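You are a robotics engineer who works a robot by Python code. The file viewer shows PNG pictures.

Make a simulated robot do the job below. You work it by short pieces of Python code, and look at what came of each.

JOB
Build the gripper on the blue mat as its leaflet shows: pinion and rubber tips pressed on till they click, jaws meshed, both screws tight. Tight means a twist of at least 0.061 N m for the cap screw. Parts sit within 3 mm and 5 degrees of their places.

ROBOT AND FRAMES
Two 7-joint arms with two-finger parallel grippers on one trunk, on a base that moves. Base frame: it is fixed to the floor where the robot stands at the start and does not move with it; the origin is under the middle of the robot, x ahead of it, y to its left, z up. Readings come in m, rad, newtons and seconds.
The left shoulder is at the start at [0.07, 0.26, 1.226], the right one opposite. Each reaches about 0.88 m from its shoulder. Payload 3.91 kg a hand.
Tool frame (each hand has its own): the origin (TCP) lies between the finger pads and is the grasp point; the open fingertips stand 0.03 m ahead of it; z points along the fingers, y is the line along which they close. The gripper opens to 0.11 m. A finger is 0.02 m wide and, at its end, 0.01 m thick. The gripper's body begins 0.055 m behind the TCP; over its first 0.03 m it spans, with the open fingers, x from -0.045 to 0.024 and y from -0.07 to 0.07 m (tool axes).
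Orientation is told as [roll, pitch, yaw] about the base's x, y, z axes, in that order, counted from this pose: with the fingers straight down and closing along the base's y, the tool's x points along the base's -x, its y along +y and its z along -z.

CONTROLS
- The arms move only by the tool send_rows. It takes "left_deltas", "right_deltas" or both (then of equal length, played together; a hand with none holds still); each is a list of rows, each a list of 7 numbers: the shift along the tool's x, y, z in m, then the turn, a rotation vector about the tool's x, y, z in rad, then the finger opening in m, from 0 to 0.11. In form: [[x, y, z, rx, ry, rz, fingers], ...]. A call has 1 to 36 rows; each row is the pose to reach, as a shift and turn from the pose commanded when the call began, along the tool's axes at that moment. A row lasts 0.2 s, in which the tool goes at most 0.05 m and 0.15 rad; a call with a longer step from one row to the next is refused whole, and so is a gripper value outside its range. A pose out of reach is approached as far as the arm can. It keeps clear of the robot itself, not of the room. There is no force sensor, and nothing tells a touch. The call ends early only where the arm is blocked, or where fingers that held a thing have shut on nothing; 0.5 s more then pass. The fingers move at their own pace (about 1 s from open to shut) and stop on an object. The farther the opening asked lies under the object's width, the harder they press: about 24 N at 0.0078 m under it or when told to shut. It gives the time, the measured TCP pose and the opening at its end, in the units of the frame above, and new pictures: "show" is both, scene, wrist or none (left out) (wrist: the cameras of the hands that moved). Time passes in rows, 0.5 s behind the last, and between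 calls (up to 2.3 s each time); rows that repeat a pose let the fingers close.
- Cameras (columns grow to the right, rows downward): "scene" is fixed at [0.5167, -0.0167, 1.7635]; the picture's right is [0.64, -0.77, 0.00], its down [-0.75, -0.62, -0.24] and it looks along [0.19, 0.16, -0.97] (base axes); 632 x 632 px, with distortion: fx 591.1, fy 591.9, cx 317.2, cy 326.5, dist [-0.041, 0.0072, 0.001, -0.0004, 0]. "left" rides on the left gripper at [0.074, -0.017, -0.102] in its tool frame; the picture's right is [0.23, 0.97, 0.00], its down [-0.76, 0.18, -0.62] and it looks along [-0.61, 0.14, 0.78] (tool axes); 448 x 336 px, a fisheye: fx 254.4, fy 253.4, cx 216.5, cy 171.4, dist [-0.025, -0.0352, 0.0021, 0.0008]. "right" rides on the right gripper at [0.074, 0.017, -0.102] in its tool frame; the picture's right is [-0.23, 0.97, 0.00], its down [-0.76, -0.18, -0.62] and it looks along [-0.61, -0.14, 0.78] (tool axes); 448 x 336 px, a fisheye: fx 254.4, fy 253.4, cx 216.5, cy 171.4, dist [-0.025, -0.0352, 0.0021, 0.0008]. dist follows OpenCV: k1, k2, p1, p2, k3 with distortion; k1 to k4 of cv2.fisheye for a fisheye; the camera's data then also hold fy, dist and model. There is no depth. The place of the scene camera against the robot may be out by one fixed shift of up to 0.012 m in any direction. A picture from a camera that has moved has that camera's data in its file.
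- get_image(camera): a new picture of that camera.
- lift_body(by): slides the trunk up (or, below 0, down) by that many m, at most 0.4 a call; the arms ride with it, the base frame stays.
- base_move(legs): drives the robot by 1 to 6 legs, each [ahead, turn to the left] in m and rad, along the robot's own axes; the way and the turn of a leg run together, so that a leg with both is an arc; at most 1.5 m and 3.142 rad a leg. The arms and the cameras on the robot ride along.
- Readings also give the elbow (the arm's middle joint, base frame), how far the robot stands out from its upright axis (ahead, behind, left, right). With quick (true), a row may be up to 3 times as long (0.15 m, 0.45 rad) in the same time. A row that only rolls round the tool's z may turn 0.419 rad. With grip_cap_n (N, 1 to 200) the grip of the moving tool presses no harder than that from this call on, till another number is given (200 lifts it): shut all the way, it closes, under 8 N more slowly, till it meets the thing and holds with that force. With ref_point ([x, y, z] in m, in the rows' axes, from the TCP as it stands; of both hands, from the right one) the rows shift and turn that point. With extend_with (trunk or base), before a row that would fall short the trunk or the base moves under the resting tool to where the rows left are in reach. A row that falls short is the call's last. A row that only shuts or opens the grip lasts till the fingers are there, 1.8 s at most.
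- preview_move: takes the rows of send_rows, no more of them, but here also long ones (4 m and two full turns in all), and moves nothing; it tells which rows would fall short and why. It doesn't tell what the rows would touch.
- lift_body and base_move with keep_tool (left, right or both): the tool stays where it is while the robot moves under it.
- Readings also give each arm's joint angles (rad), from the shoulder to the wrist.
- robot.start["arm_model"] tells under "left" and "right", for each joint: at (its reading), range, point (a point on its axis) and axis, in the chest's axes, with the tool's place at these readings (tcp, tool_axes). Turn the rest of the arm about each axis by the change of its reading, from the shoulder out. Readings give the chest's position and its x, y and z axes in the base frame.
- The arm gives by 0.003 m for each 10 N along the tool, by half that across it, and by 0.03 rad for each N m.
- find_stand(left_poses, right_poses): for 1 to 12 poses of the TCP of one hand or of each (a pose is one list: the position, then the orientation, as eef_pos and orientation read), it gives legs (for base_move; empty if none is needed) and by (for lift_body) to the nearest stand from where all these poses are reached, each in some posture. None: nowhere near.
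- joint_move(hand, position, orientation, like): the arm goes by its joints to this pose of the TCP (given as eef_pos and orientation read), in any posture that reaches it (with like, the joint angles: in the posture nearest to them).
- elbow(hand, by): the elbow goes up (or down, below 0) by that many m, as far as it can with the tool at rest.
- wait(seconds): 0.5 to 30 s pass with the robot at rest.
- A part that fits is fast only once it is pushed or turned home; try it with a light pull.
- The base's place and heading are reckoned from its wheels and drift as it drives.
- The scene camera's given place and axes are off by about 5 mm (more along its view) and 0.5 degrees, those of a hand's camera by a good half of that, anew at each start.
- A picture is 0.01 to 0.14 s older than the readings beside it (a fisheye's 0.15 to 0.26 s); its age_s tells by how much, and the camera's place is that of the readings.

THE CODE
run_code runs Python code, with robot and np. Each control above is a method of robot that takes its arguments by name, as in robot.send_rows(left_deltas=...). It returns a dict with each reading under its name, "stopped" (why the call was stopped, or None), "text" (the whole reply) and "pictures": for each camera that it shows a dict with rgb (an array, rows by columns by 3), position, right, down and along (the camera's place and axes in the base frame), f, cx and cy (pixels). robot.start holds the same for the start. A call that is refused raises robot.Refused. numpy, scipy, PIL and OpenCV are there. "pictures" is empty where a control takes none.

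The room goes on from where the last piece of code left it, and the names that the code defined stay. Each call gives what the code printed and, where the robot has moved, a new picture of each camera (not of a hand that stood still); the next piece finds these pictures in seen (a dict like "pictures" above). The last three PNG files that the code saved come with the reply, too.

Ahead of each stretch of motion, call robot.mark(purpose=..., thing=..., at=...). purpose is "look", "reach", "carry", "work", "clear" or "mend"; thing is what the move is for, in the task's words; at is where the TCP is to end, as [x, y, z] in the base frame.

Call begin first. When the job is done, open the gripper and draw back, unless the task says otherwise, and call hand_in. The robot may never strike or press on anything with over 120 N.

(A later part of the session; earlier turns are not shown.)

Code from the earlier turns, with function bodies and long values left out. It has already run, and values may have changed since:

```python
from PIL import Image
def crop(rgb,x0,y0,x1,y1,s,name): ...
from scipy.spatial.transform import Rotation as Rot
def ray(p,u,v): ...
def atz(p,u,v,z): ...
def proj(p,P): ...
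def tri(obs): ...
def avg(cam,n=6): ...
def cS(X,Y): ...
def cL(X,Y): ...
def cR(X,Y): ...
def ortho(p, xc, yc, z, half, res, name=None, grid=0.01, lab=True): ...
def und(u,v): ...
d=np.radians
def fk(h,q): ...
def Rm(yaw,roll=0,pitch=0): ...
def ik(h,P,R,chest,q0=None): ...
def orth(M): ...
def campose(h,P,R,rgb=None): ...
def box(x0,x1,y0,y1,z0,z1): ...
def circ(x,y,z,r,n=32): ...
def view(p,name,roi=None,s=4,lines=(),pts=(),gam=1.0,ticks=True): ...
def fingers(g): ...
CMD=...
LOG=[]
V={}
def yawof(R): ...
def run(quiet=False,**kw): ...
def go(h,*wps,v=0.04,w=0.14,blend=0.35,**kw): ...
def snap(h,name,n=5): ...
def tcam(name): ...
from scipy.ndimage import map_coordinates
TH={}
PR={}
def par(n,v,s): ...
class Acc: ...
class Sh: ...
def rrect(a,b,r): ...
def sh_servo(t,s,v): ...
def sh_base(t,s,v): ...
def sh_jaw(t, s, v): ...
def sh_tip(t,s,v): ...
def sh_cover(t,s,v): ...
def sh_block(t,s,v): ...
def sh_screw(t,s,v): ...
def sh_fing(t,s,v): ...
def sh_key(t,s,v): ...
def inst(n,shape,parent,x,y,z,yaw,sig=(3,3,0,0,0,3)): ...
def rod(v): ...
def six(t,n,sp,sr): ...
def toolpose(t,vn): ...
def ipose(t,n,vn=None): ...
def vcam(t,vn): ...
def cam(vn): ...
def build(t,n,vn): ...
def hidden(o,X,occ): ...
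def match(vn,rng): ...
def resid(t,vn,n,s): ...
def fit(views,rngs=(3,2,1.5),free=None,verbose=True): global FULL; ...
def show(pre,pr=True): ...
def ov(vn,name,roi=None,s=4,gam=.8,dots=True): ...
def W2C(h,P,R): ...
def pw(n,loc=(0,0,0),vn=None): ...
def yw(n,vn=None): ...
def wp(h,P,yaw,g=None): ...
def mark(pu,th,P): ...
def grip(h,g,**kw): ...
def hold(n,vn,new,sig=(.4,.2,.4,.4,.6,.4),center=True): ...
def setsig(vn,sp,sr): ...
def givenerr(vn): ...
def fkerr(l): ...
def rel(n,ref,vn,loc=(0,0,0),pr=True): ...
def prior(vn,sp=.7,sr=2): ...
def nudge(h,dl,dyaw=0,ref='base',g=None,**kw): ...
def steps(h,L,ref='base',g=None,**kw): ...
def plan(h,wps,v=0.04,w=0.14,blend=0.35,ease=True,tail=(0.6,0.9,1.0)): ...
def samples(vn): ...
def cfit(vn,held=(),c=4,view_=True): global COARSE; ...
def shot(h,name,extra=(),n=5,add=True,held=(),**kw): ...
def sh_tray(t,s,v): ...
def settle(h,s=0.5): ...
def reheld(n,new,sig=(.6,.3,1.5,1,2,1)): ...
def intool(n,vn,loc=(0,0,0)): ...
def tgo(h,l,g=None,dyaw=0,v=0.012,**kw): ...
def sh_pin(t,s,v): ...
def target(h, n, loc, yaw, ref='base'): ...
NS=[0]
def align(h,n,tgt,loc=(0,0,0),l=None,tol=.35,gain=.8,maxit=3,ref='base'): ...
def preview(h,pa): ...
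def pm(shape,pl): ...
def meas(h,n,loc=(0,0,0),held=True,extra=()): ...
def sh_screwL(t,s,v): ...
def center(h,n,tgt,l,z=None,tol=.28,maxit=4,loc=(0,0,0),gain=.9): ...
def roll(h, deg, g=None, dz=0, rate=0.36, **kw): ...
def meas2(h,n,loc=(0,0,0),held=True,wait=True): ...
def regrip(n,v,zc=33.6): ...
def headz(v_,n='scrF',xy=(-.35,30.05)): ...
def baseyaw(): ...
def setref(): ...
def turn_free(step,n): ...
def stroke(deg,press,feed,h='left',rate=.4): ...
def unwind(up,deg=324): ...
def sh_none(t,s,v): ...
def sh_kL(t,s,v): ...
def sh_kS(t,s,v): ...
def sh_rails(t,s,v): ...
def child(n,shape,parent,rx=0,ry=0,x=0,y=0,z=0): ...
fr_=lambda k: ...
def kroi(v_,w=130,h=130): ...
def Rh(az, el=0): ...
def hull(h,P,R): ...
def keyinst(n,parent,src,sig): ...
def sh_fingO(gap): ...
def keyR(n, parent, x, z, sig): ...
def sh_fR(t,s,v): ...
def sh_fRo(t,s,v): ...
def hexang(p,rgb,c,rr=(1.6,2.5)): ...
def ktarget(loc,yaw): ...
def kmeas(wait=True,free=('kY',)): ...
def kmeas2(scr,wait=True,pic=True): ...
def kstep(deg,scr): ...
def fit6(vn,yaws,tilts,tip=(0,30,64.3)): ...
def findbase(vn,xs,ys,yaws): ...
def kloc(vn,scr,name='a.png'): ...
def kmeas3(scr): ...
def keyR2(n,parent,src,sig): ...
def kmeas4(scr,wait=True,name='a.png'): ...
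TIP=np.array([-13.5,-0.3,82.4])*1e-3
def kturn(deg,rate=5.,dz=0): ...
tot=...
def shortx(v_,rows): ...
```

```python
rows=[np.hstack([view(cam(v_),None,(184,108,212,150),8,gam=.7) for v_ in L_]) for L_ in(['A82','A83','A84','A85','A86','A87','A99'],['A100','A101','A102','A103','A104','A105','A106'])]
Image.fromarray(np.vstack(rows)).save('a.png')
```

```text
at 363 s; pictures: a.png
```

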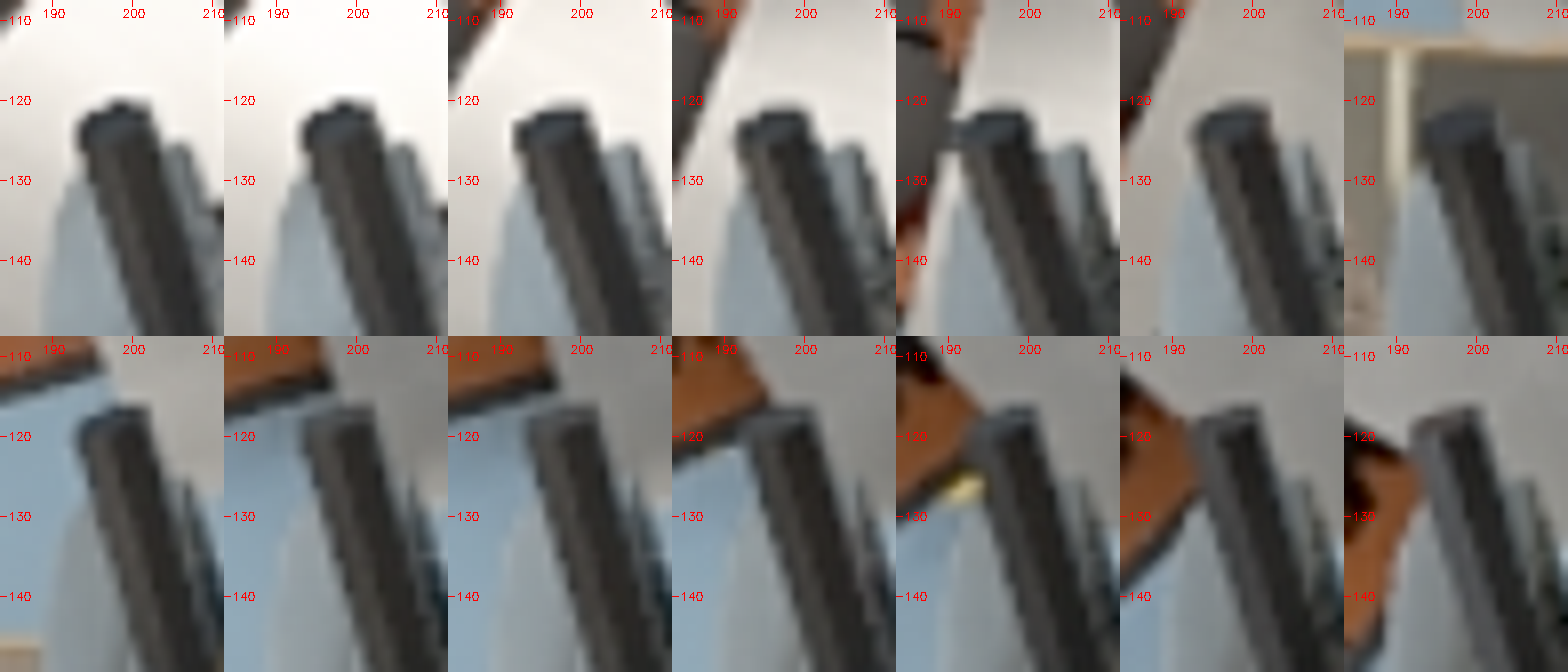

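```python
for i in range(3):
    kturn(10); l,db,vn=kmeas4('scrN'); tot+=db
    if db<-1.5 or abs(TH['kZ:rz']-180)>2.5 or abs(TH['kZ:ry']+8.5)>1.5 or l[0][2]>66.3: break
print(LOG[-1][5]['right_joint angles'])
Image.fromarray(np.hstack([view(cam('A%d'%i),None,(184,108,212,150),8,gam=.7) for i in [102]+list(range(105,NS[0]+1))])).save('b.png')
```

```text
A107 base 0.44 trayB 0.22 jawF 0.38 jawN 0.34 covB 0.38 
  tip [ -0.11 -30.05  65.08] yaw,tilt [38.3   0.25  0.4 ] | key x=-14.04 y=-0.53 z=82.47 rx=0.12 ry=-8.54 rz=181.20 
  view x=0.57 y=-0.96 z=2.03 rx=6.54 ry=-1.08 rz=4.53 | enc [ 0.8 -0.3  3. ] gap 0.0036 | base 652.3 96.0 -80.84 (-0.18) tool h 148.71
A108 base 0.36 trayB 0.29 jawF 0.33 jawN 0.28 covB 0.28 
  tip [ -0.07 -30.16  65.04] yaw,tilt [29.32  0.29  0.4 ] | key x=-14.20 y=-0.49 z=82.65 rx=0.26 ry=-8.61 rz=181.89 
  view x=0.50 y=-0.76 z=2.19 rx=4.30 ry=-0.03 rz=5.02 | enc [ 0.8 -0.1  3. ] gap 0.0036 | base 652.3 96.1 -81.12 (-0.28) tool h 148.88
A109 base 0.35 trayB 0.38 jawF 0.43 jawN 0.31 covB 0.35 
  tip [ -0.14 -30.15  65.07] yaw,tilt [19.39  0.25  0.44] | key x=-14.09 y=-0.50 z=82.44 rx=0.25 ry=-8.61 rz=181.89 
  view x=0.15 y=-0.73 z=2.00 rx=4.01 ry=-1.64 rz=6.03 | enc [-0.2  0.2  2.3] gap 0.0036 | base 652.2 96.0 -81.13 (-0.01) tool h 148.68
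[1.847, -0.377, -1.923, 1.593, -1.255, 0.234, 1.484]
at 367 s; pictures: scene, right, a.png, b.png
```

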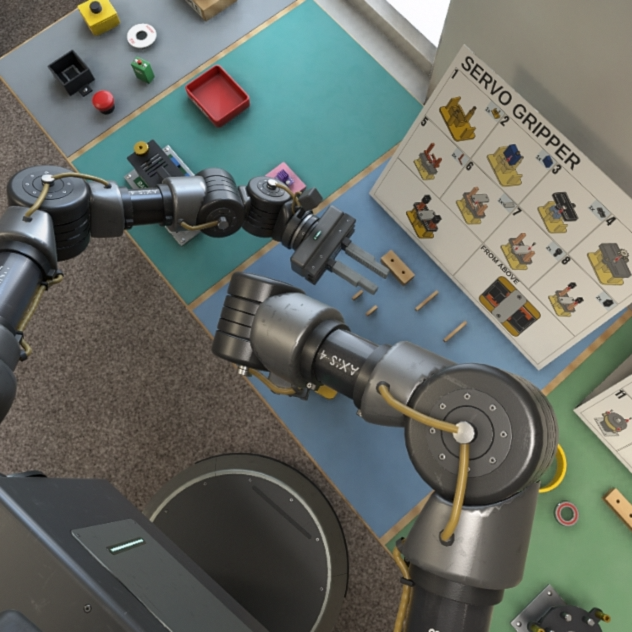

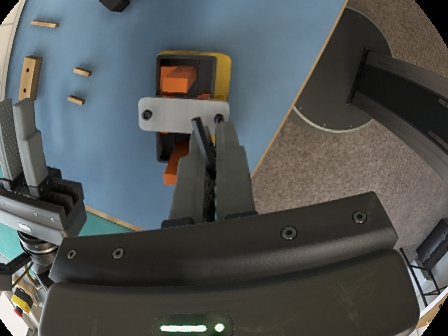

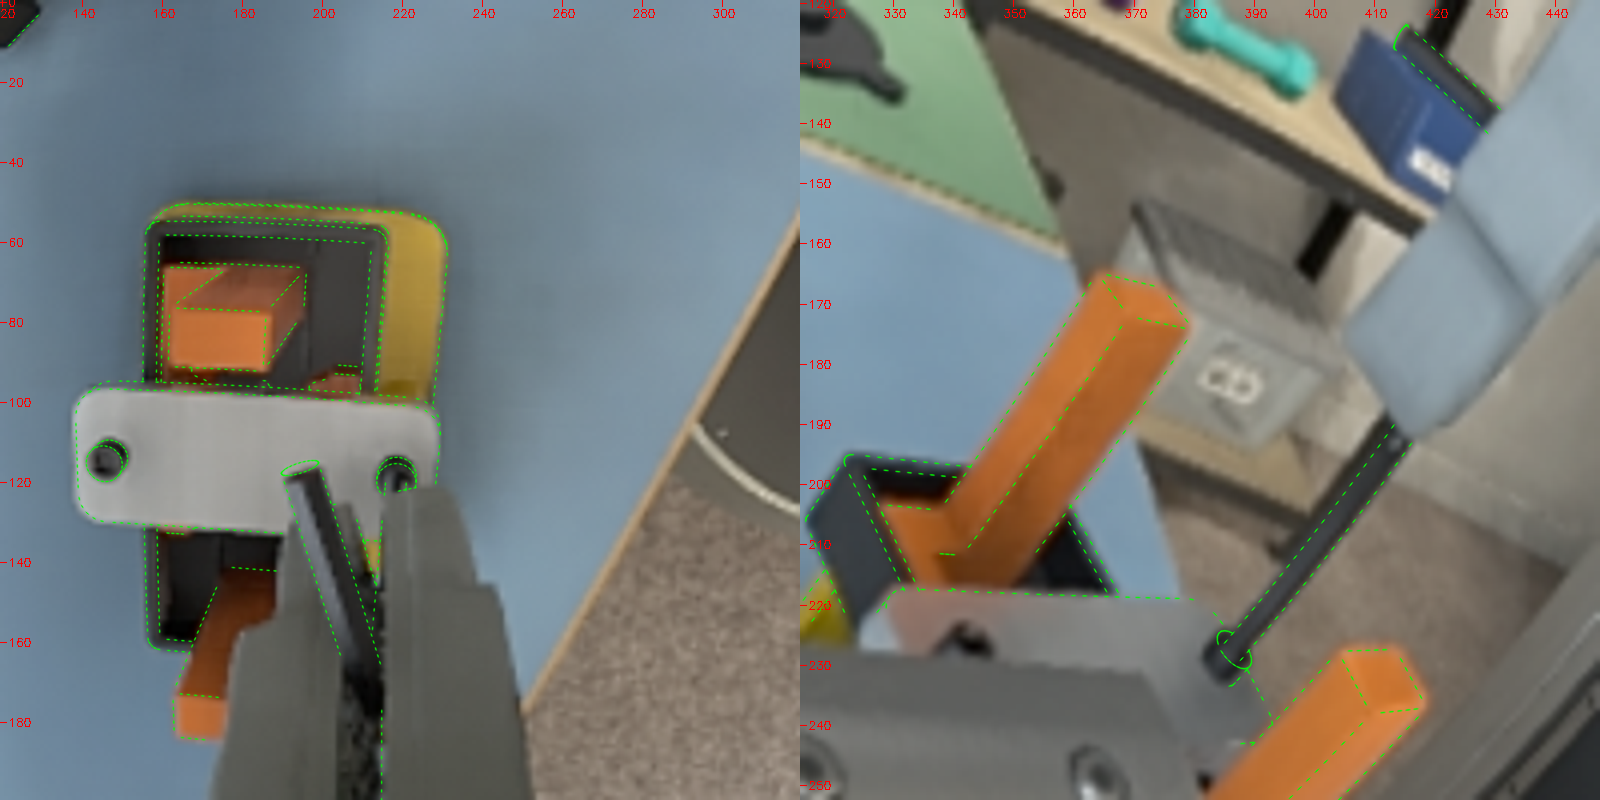

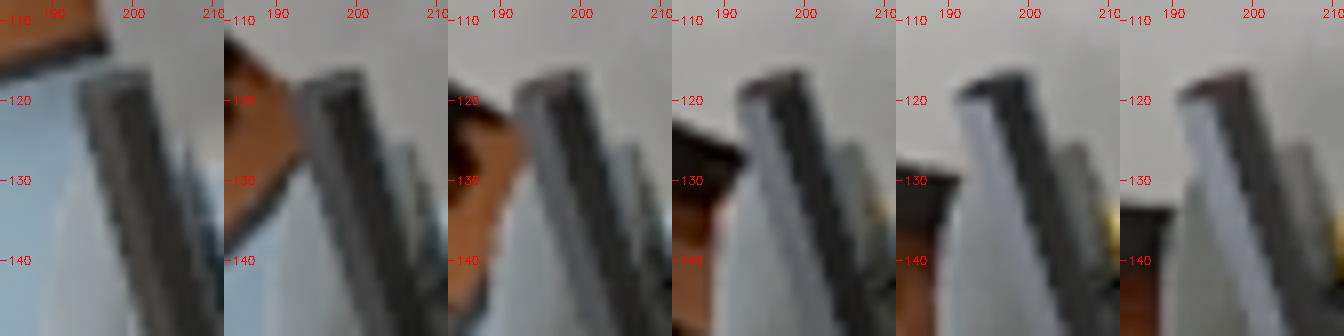

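```python
kturn(-8.5,rate=4)
l,db,vn=kmeas4('scrN',name='b.png')
mark('clear','second screw',CMD['right'][0]*1e3+[0,0,12])
steps('right',[(0,0,1.2),(0,0,2.4),(0,0,3.4),(0,0,4.2)],quiet=True)
l,db,vn=kmeas4('scrN')
def basetilt(vn):
    sv=dict(TH); svp={k:list(PR[k]) for k in PR if k.startswith('base:')}
    for k in('z','rx','ry'): par('base:'+k,0,3)
    fit([vn,'B'+vn[1:]],(3,2,1.5,1.2),free=lambda k:k.split(':')[0] in('base','v'+vn),verbose=False); print('base 6dof',show('base',False)); out=[TH['base:'+k] for k in('z','rx','ry')]; TH.update(sv); PR.update(svp); return out
basetilt('A%d'%(NS[0]-1)); basetilt(vn)
```

```text
A110 base 0.27 trayB 0.31 jawF 0.35 jawN 0.25 covB 0.29 
  tip [ -0.34 -29.8   64.94] yaw,tilt [25.42  0.15  0.19] | key x=-13.97 y=-0.49 z=82.36 rx=0.25 ry=-8.58 rz=179.87 
  view x=1.28 y=0.02 z=1.77 rx=0.67 ry=1.32 rz=-3.48 | enc [1.  0.1 1.3] gap 0.0036 | base 652.8 96.0 -81.23 (-0.09) tool h 148.46
A111 base 0.29 trayB 0.31 jawF 0.33 jawN 0.23 covB 0.29 
  tip [  0.06 -30.48  68.16] yaw,tilt [25.48  0.16  0.16] | key x=-13.94 y=-0.45 z=82.33 rx=0.31 ry=-8.56 rz=180.07 
  view x=0.06 y=-0.87 z=0.76 rx=0.21 ry=2.95 rz=-1.91 | enc [ 1.9 -0.5  1.2] gap 0.0036 | base 652.0 95.7 -81.00 (0.23) tool h 151.65
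base 6dof x=653.20 y=96.27 z=0.27 rx=0.05 ry=-0.20 rz=-81.27
base 6dof x=652.64 y=96.12 z=0.61 rx=-0.01 ry=-0.13 rz=-81.07
at 370 s; pictures: scene, right, left, b.png, a.png
```

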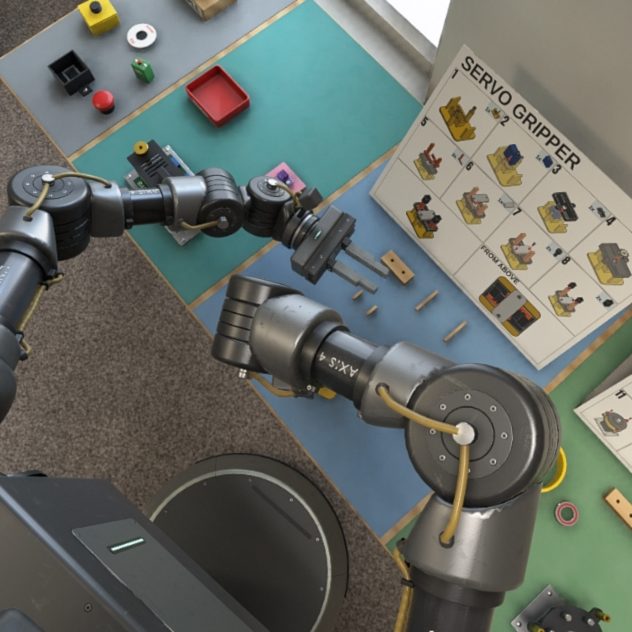

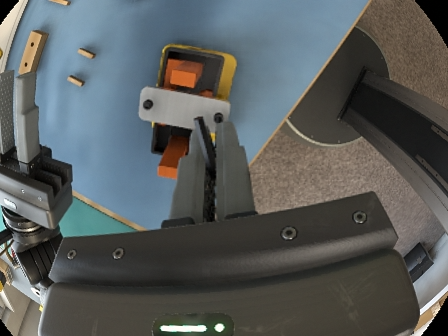

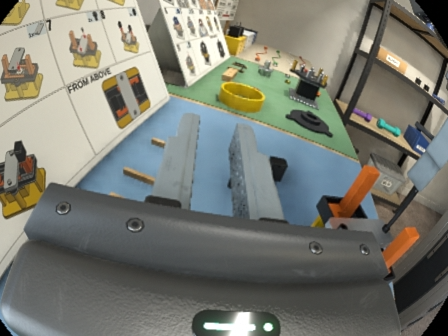

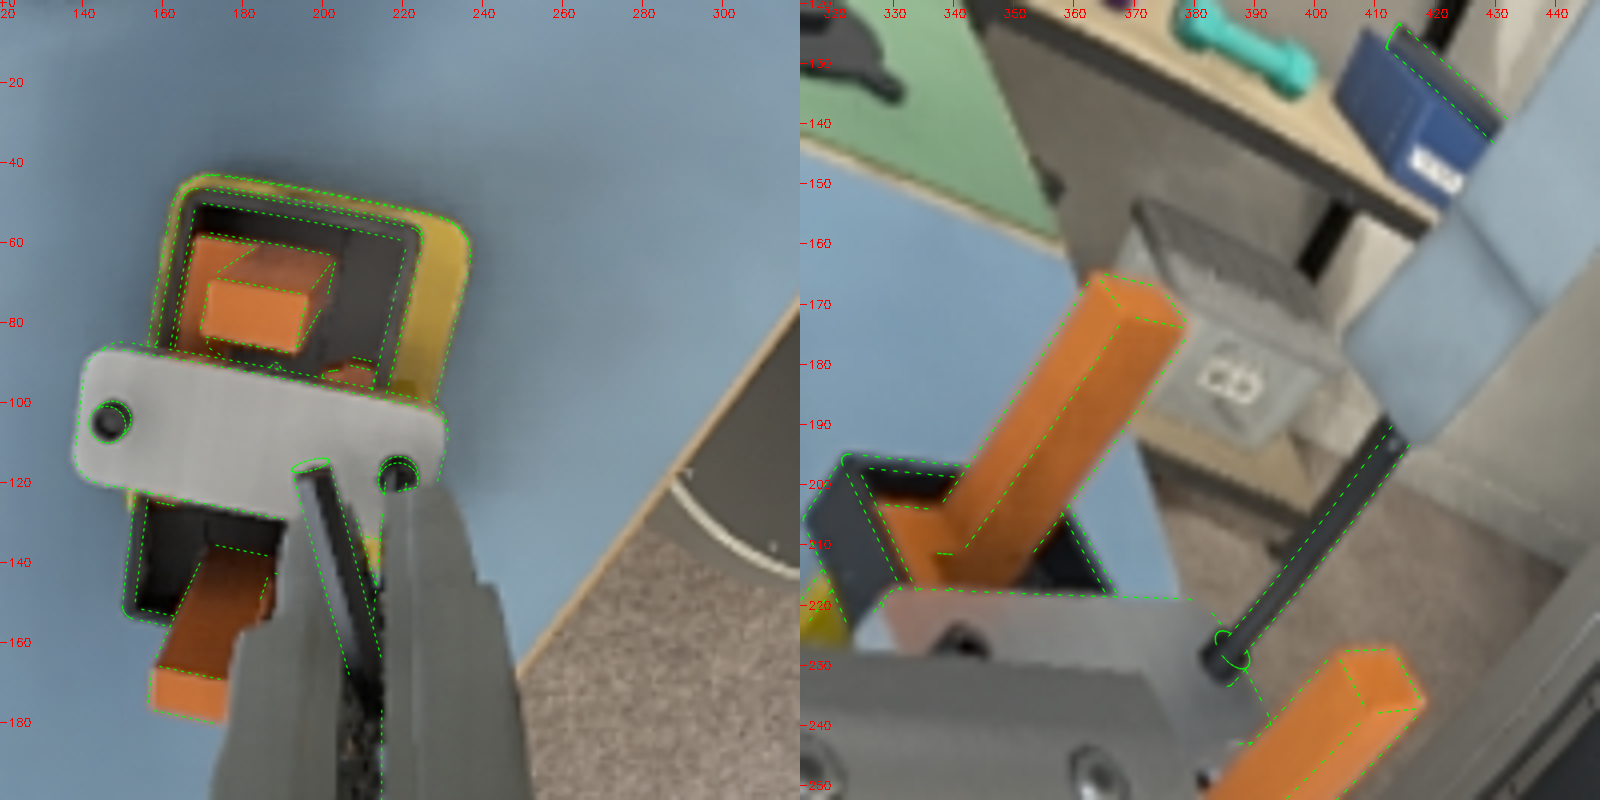

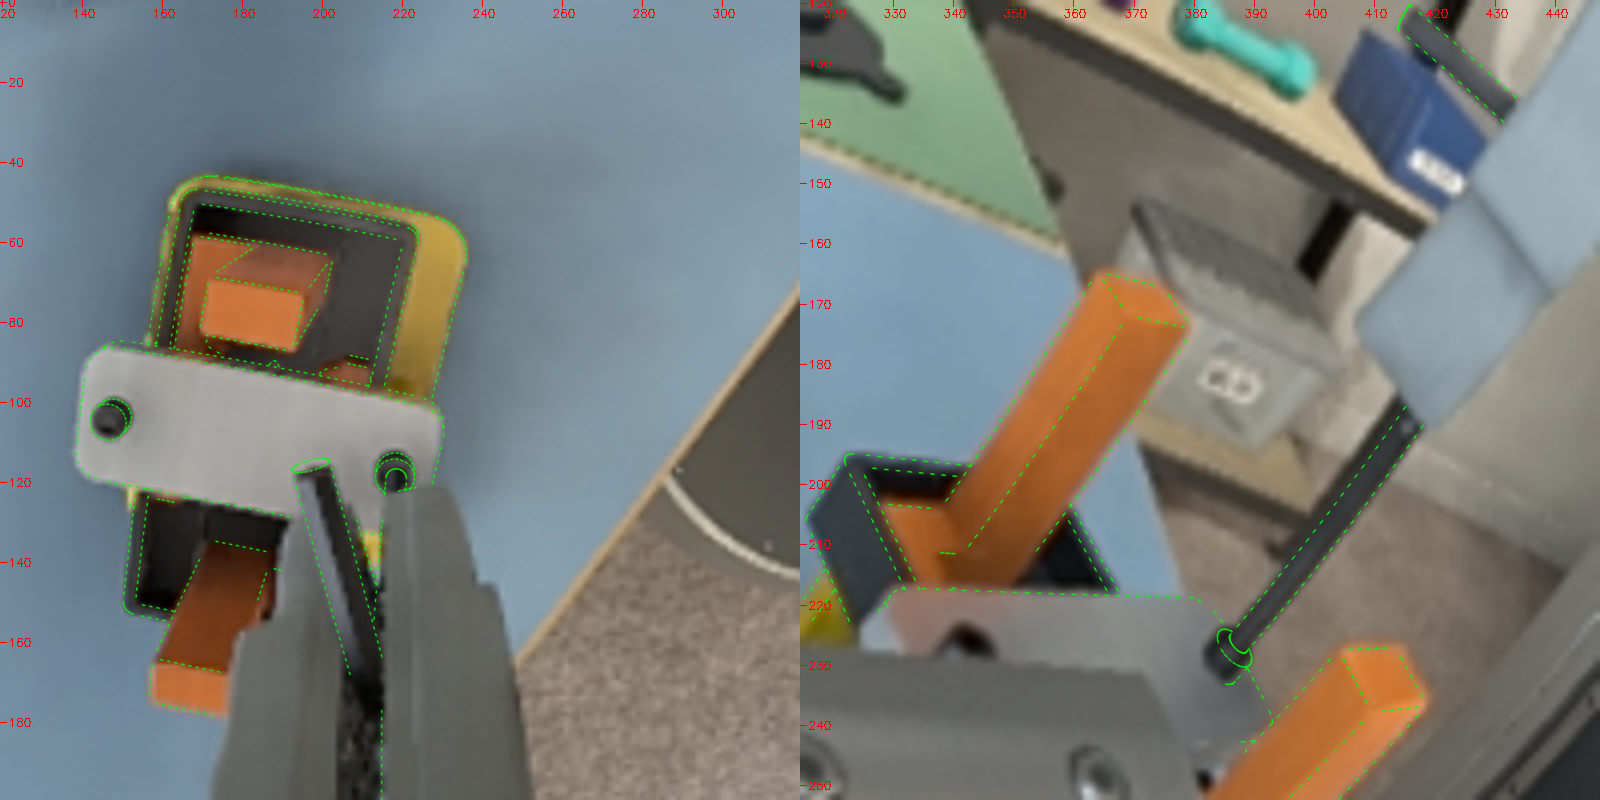

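```python
keyR2('kY','tool','kZ',(.3,.3,.3,.2,.3,3)); par('kY:rz',180,3)
P0,R0_,_=CMD['right']; c0=P0+R0_@TIP; Rb=ipose(Acc(),'base')[1]
dl=np.array([-.15,29.9,69.2])-l[0]; c1=c0+Rb@dl*1e-3; R1_=rod([0,0,d(67.5-l[1][0])])@R0_; Rm_=rod([0,0,d(67.5-l[1][0]-2)])@R0_
mark('mend','first screw',(c1-R1_@TIP)*1e3)
go('right',(P0+[0,0,.008],R0_,0.),(c1+[-.002,0,.007]-Rm_@TIP,Rm_,0.),(c1+[0,0,.001]-R1_@TIP,R1_,0.),v=.015,w=.12)
l,db,vn=kmeas4('scrF')
```

```text
right t 372.5 cmd [0.6831 0.1004 0.953 ] yaw 166.5 err mm [ 0.1 -0.9 -1. ] mrad [-3.  0. -2.] gap 0.0036 q [1.892, -0.353, -2.026, 1.497, -1.1, 0.215, 0.513]
A112 base 0.32 trayB 0.28 jawF 0.26 jawN 0.15 covB 0.40 
  tip [ 0.39 30.11 68.84] yaw,tilt [67.63 -0.17  0.13] | key x=-13.37 y=-0.48 z=82.52 rx=0.29 ry=-8.25 rz=180.11 
  view x=-0.27 y=-1.11 z=-0.53 rx=-1.17 ry=1.26 rz=0.81 | enc [-0.1 -0.8 -0.9] gap 0.0036 | base 651.8 95.5 -80.93 (0.07) tool h 152.43
at 373 s; pictures: scene, right, a.png
```

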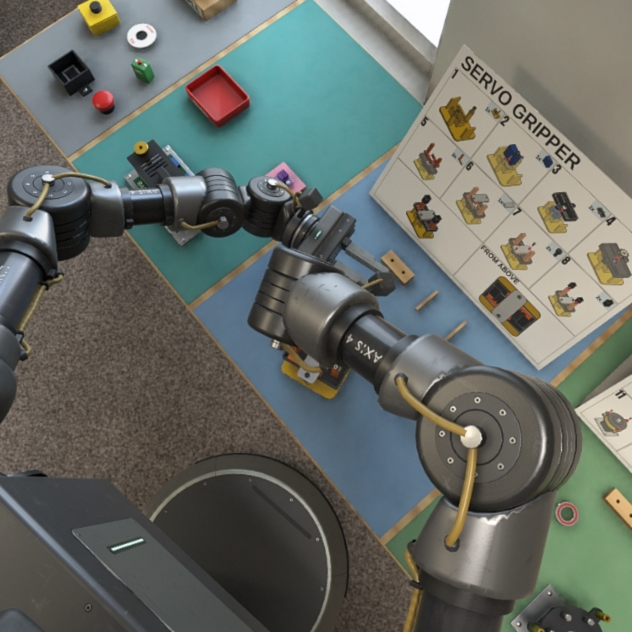

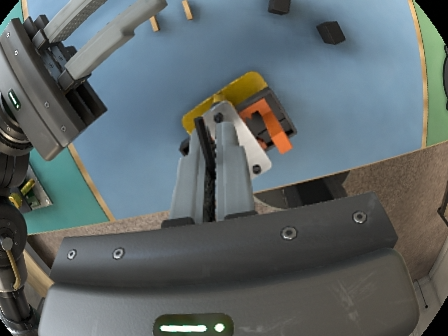

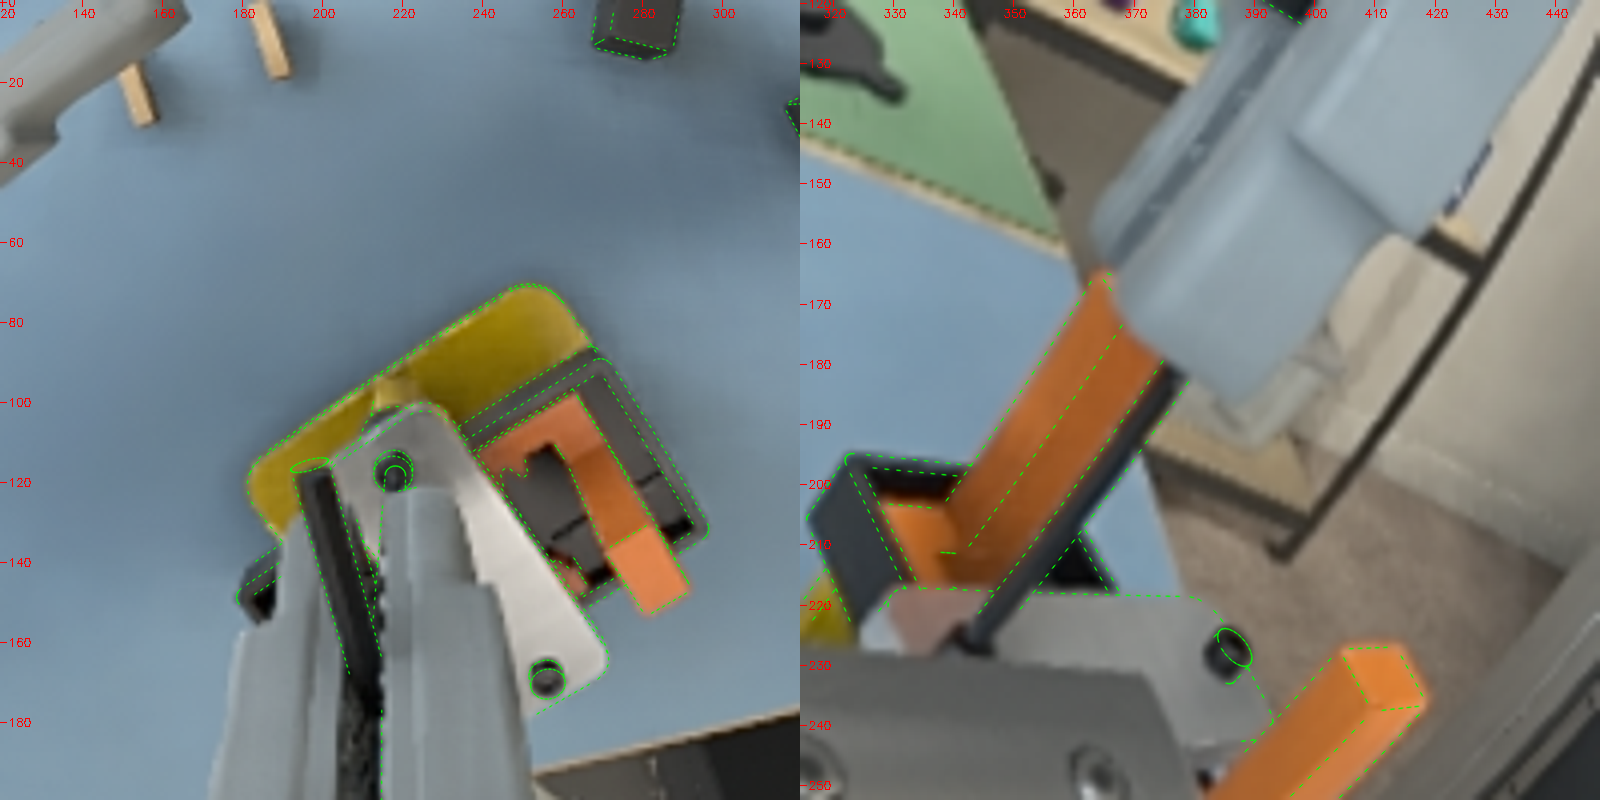

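```python
for v_ in('A102','A106','A110'): intool('scrN',v_,(0,0,2))
intool('scrF',vn,(0,0,l[0][2]-63))
steps('right',[(-.2,0,-1.3)],quiet=True)
l,db,vn=kmeas4('scrF'); intool('scrF',vn,(0,-.2,l[0][2]-63))
```

```text
scrN in tool [-14.01  -0.07  82.56] yaw diff 92.99
scrN in tool [-14.17  -0.06  82.49] yaw diff -226.93
scrN in tool [-13.94   1.15  82.31] yaw diff -205.24
scrF in tool [-13.55  -1.05  82.49] yaw diff -247.52
A113 base 0.35 trayB 0.26 jawF 0.26 jawN 0.16 covB 0.43 
  tip [-0.11 30.48 67.79] yaw,tilt [67.62 -0.21  0.08] | key x=-13.34 y=-0.46 z=82.72 rx=0.25 ry=-8.20 rz=180.06 
  view x=-0.01 y=-0.75 z=-0.08 rx=-1.23 ry=1.42 rz=0.83 | enc [-0.5 -0.5  1.1] gap 0.0036 | base 651.8 95.5 -80.97 (-0.04) tool h 151.57
scrF in tool [-13.85  -0.34  82.64] yaw diff -247.57
at 374 s; pictures: scene, a.png
```

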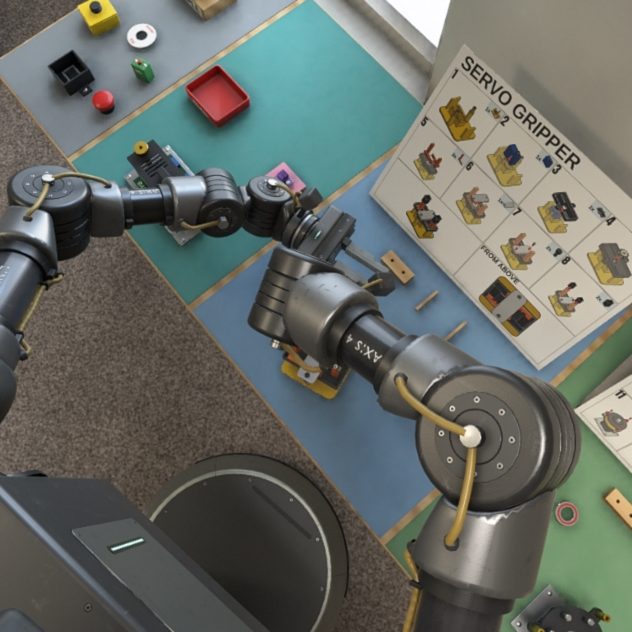

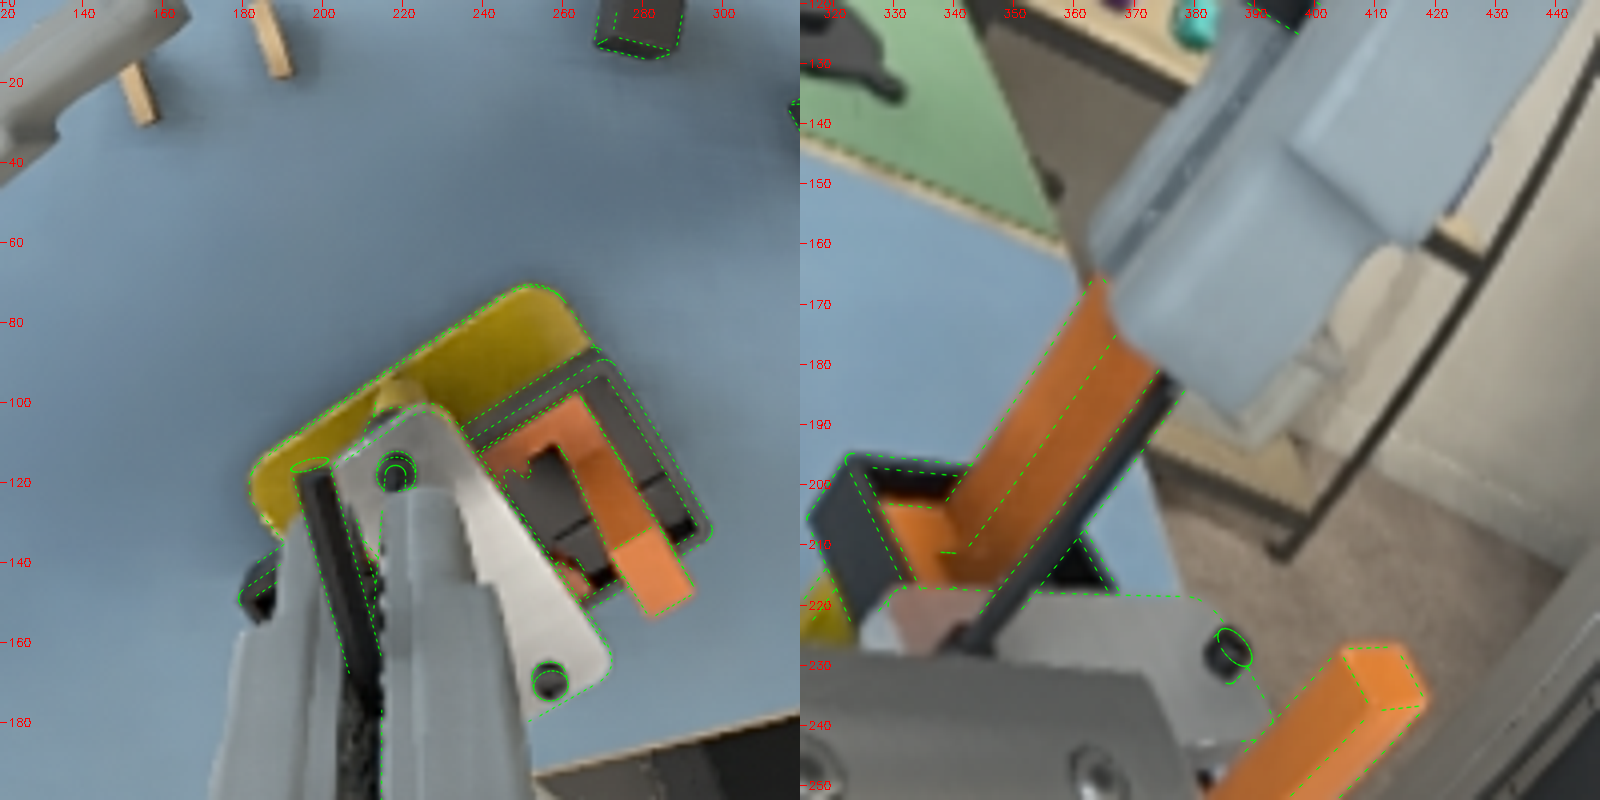

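```python
steps('right',[(0,-.03,-1.1),(0,-.05,-2.2)],quiet=True)
l,db,vn=kmeas4('scrF'); intool('scrF',vn,(0,-.2,l[0][2]-63))
```

```text
A114 base 0.31 trayB 0.33 jawF 0.22 jawN 0.15 covB 0.42 
  tip [-0.54 30.43 65.33] yaw,tilt [67.63 -0.23 -0.01] | key x=-13.61 y=-0.52 z=82.91 rx=0.28 ry=-8.26 rz=180.20 
  view x=-0.03 y=-0.01 z=-0.11 rx=-3.62 ry=0.43 rz=0.12 | enc [ 1.2 -0.7  0.6] gap 0.0036 | base 651.7 95.7 -80.88 (0.09) tool h 149.35
scrF in tool [-13.92  -0.02  82.87] yaw diff -247.45
at 375 s; pictures: scene, a.png
```

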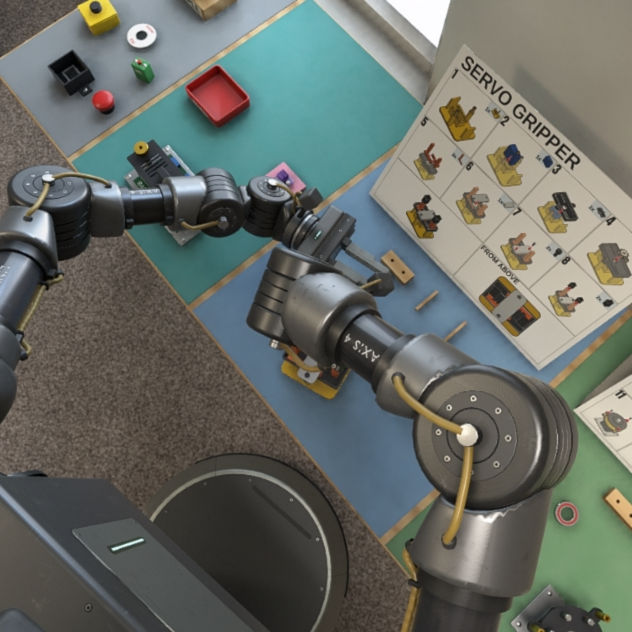

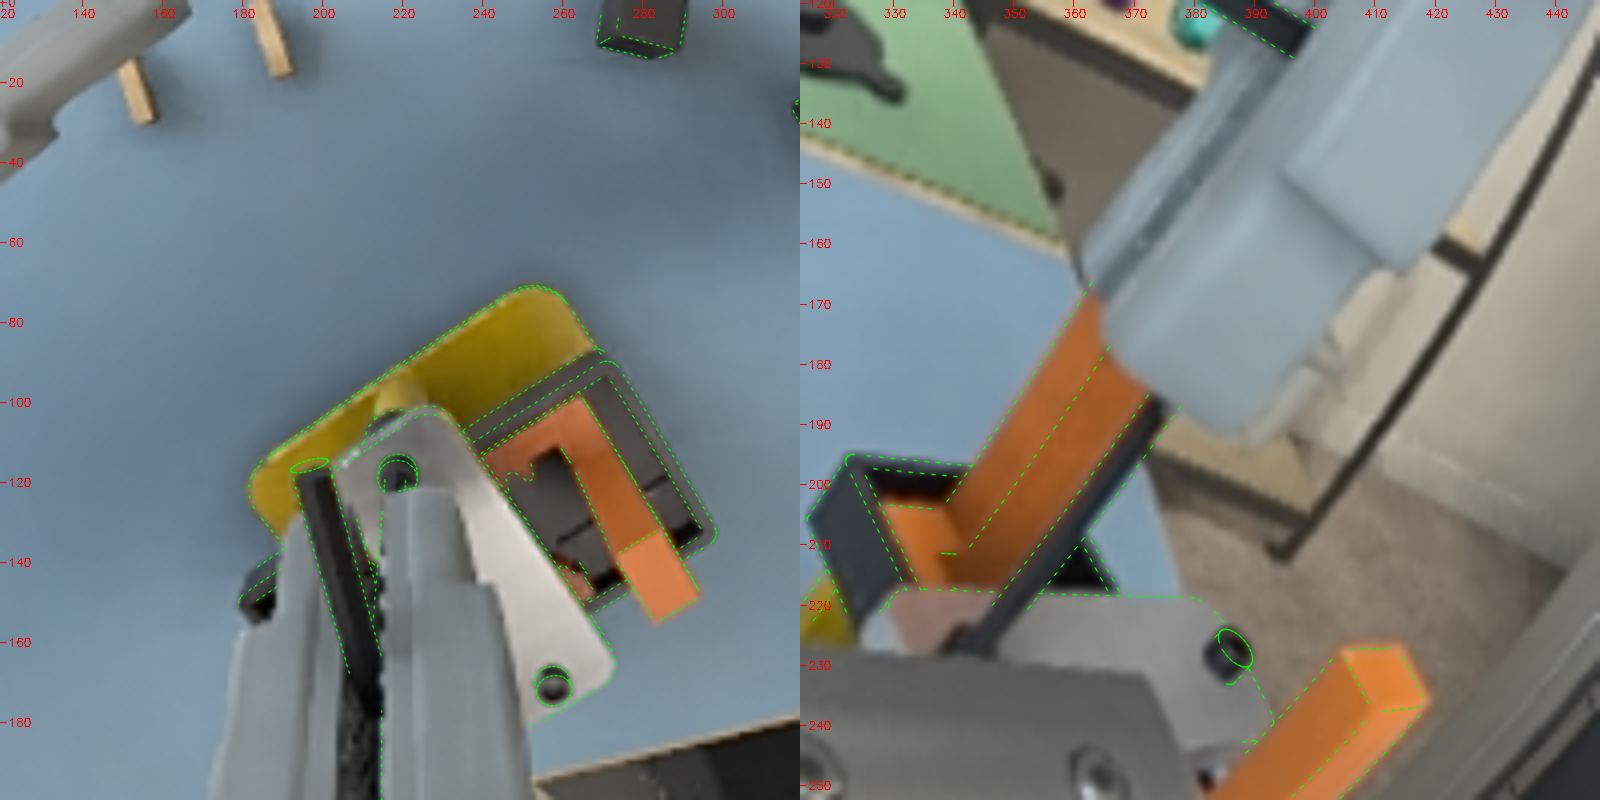

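```python
mark('work','first screw',CMD['right'][0]*1e3)
steps('right',[(0,0,-2),(0,0,-3.8)],quiet=True); n0=NS[0]
for i in range(3):
    kturn(10 if i==0 else 7); l,db,vn=kmeas4('scrF')
    if db<-1.5 or TH['kZ:rz']>181.75 or abs(TH['kZ:ry']+8.5)>1.5 or l[0][2]>66.3: break
Image.fromarray(np.hstack([view(cam('A%d'%i),None,(184,108,212,150),8,gam=.7) for i in [109,110]+list(range(n0,NS[0]+1))])).save('b.png')
```

```text
A115 base 0.22 trayB 0.30 jawF 0.20 jawN 0.14 covB 0.52 
  tip [-0.22 30.31 65.09] yaw,tilt [58.04  0.2   0.01] | key x=-13.83 y=-0.64 z=82.70 rx=0.16 ry=-8.50 rz=180.41 
  view x=0.47 y=-0.78 z=3.26 rx=-0.14 ry=3.55 rz=3.96 | enc [ 0.  -0.7  4. ] gap 0.0036 | base 651.9 95.8 -80.87 (0.01) tool h 148.92
A116 base 0.30 trayB 0.27 jawF 0.24 jawN 0.25 covB 0.27 
  tip [ 0.07 30.16 64.66] yaw,tilt [50.39 -0.03  0.15] | key x=-13.79 y=-0.58 z=82.89 rx=0.42 ry=-8.35 rz=179.60 
  view x=0.32 y=-0.85 z=3.02 rx=-2.22 ry=3.52 rz=3.90 | enc [ 0.2 -0.7  3.9] gap 0.0037 | base 651.9 95.8 -81.01 (-0.14) tool h 148.68
A117 base 0.24 trayB 0.37 jawF 0.25 jawN 0.39 covB 0.31 
  tip [ 0.11 30.   64.49] yaw,tilt [44.08  0.03  0.16] | key x=-14.18 y=-0.50 z=83.25 rx=0.50 ry=-8.48 rz=180.14 
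  view x=0.85 y=-0.57 z=3.27 rx=-3.59 ry=3.90 rz=3.17 | enc [ 0.3 -0.7  3.9] gap 0.0037 | base 652.3 96.3 -81.20 (-0.18) tool h 148.92
at 380 s; pictures: scene, right, left, a.png, b.png
```

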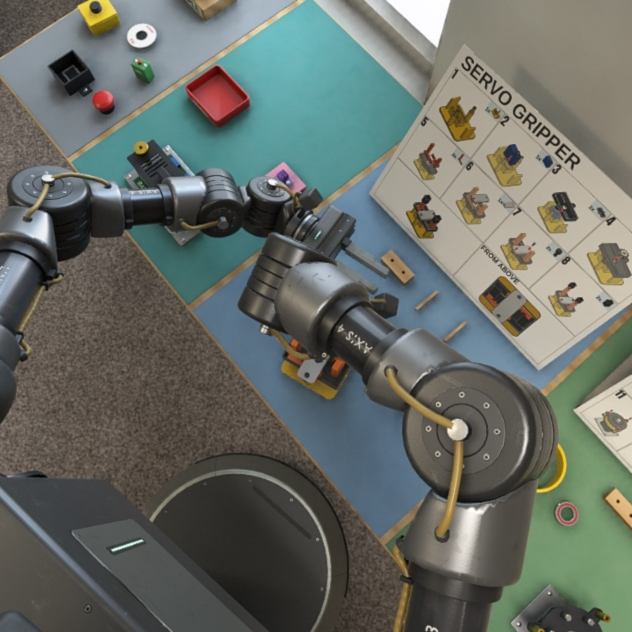

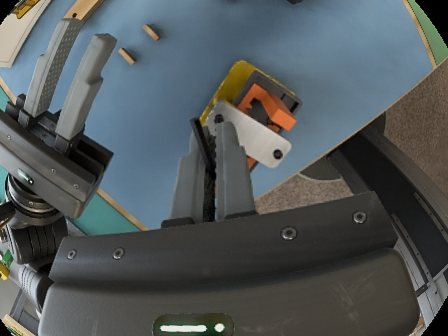

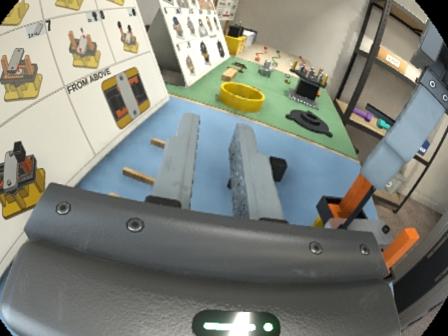

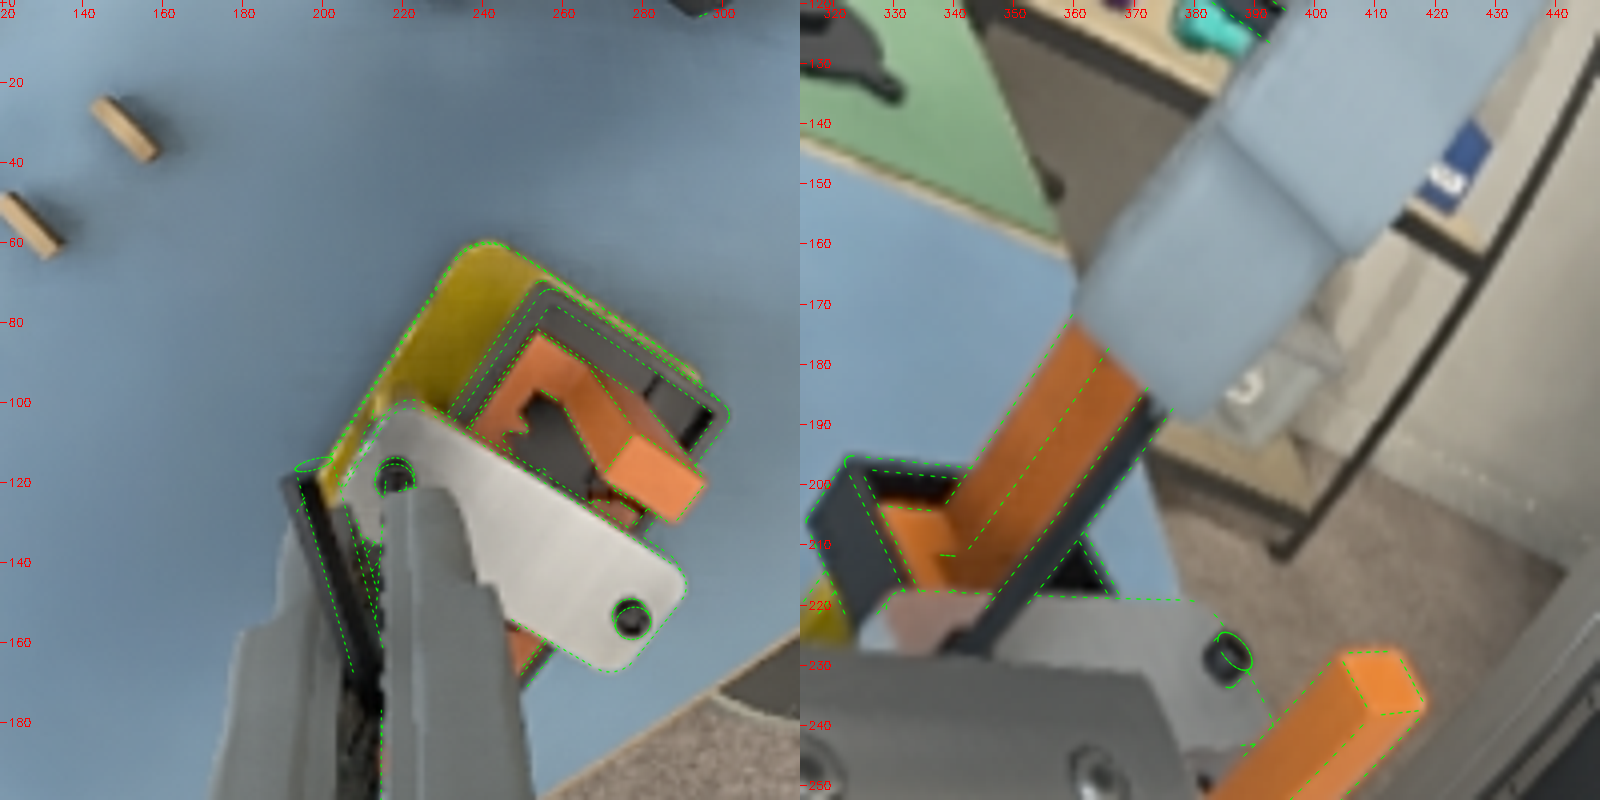

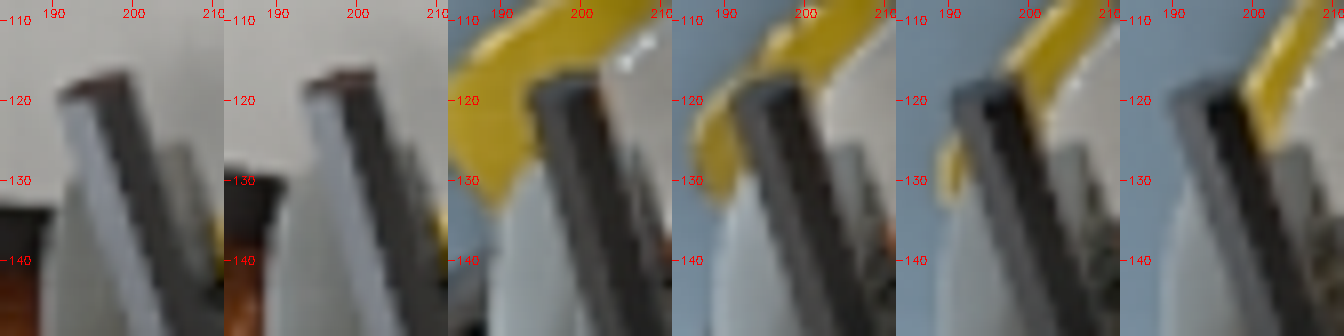

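```python
kturn(-9.0,rate=4)
mark('clear','first screw',CMD['right'][0]*1e3+[0,0,12])
steps('right',[(0,0,1.3),(0,0,2.6),(0,0,3.8),(0,0,4.8),(0,0,5.8)],quiet=True)
l,db,vn=kmeas4('scrF'); basetilt(vn)
```

```text
A118 base 0.29 trayB 0.30 jawF 0.21 jawN 0.28 covB 0.33 
  tip [-0.15 30.2  67.03] yaw,tilt [52.47  0.16  0.14] | key x=-13.73 y=-0.39 z=82.39 rx=0.24 ry=-8.47 rz=179.91 
  view x=-0.03 y=-0.93 z=-0.92 rx=0.82 ry=3.07 rz=-2.55 | enc [-1.2 -0.6 -0.8] gap 0.0038 | base 651.5 95.7 -81.17 (0.03) tool h 150.54
base 6dof x=651.79 y=95.68 z=0.01 rx=-0.03 ry=-0.24 rz=-81.10
at 382 s; pictures: scene, right, left, a.png
```

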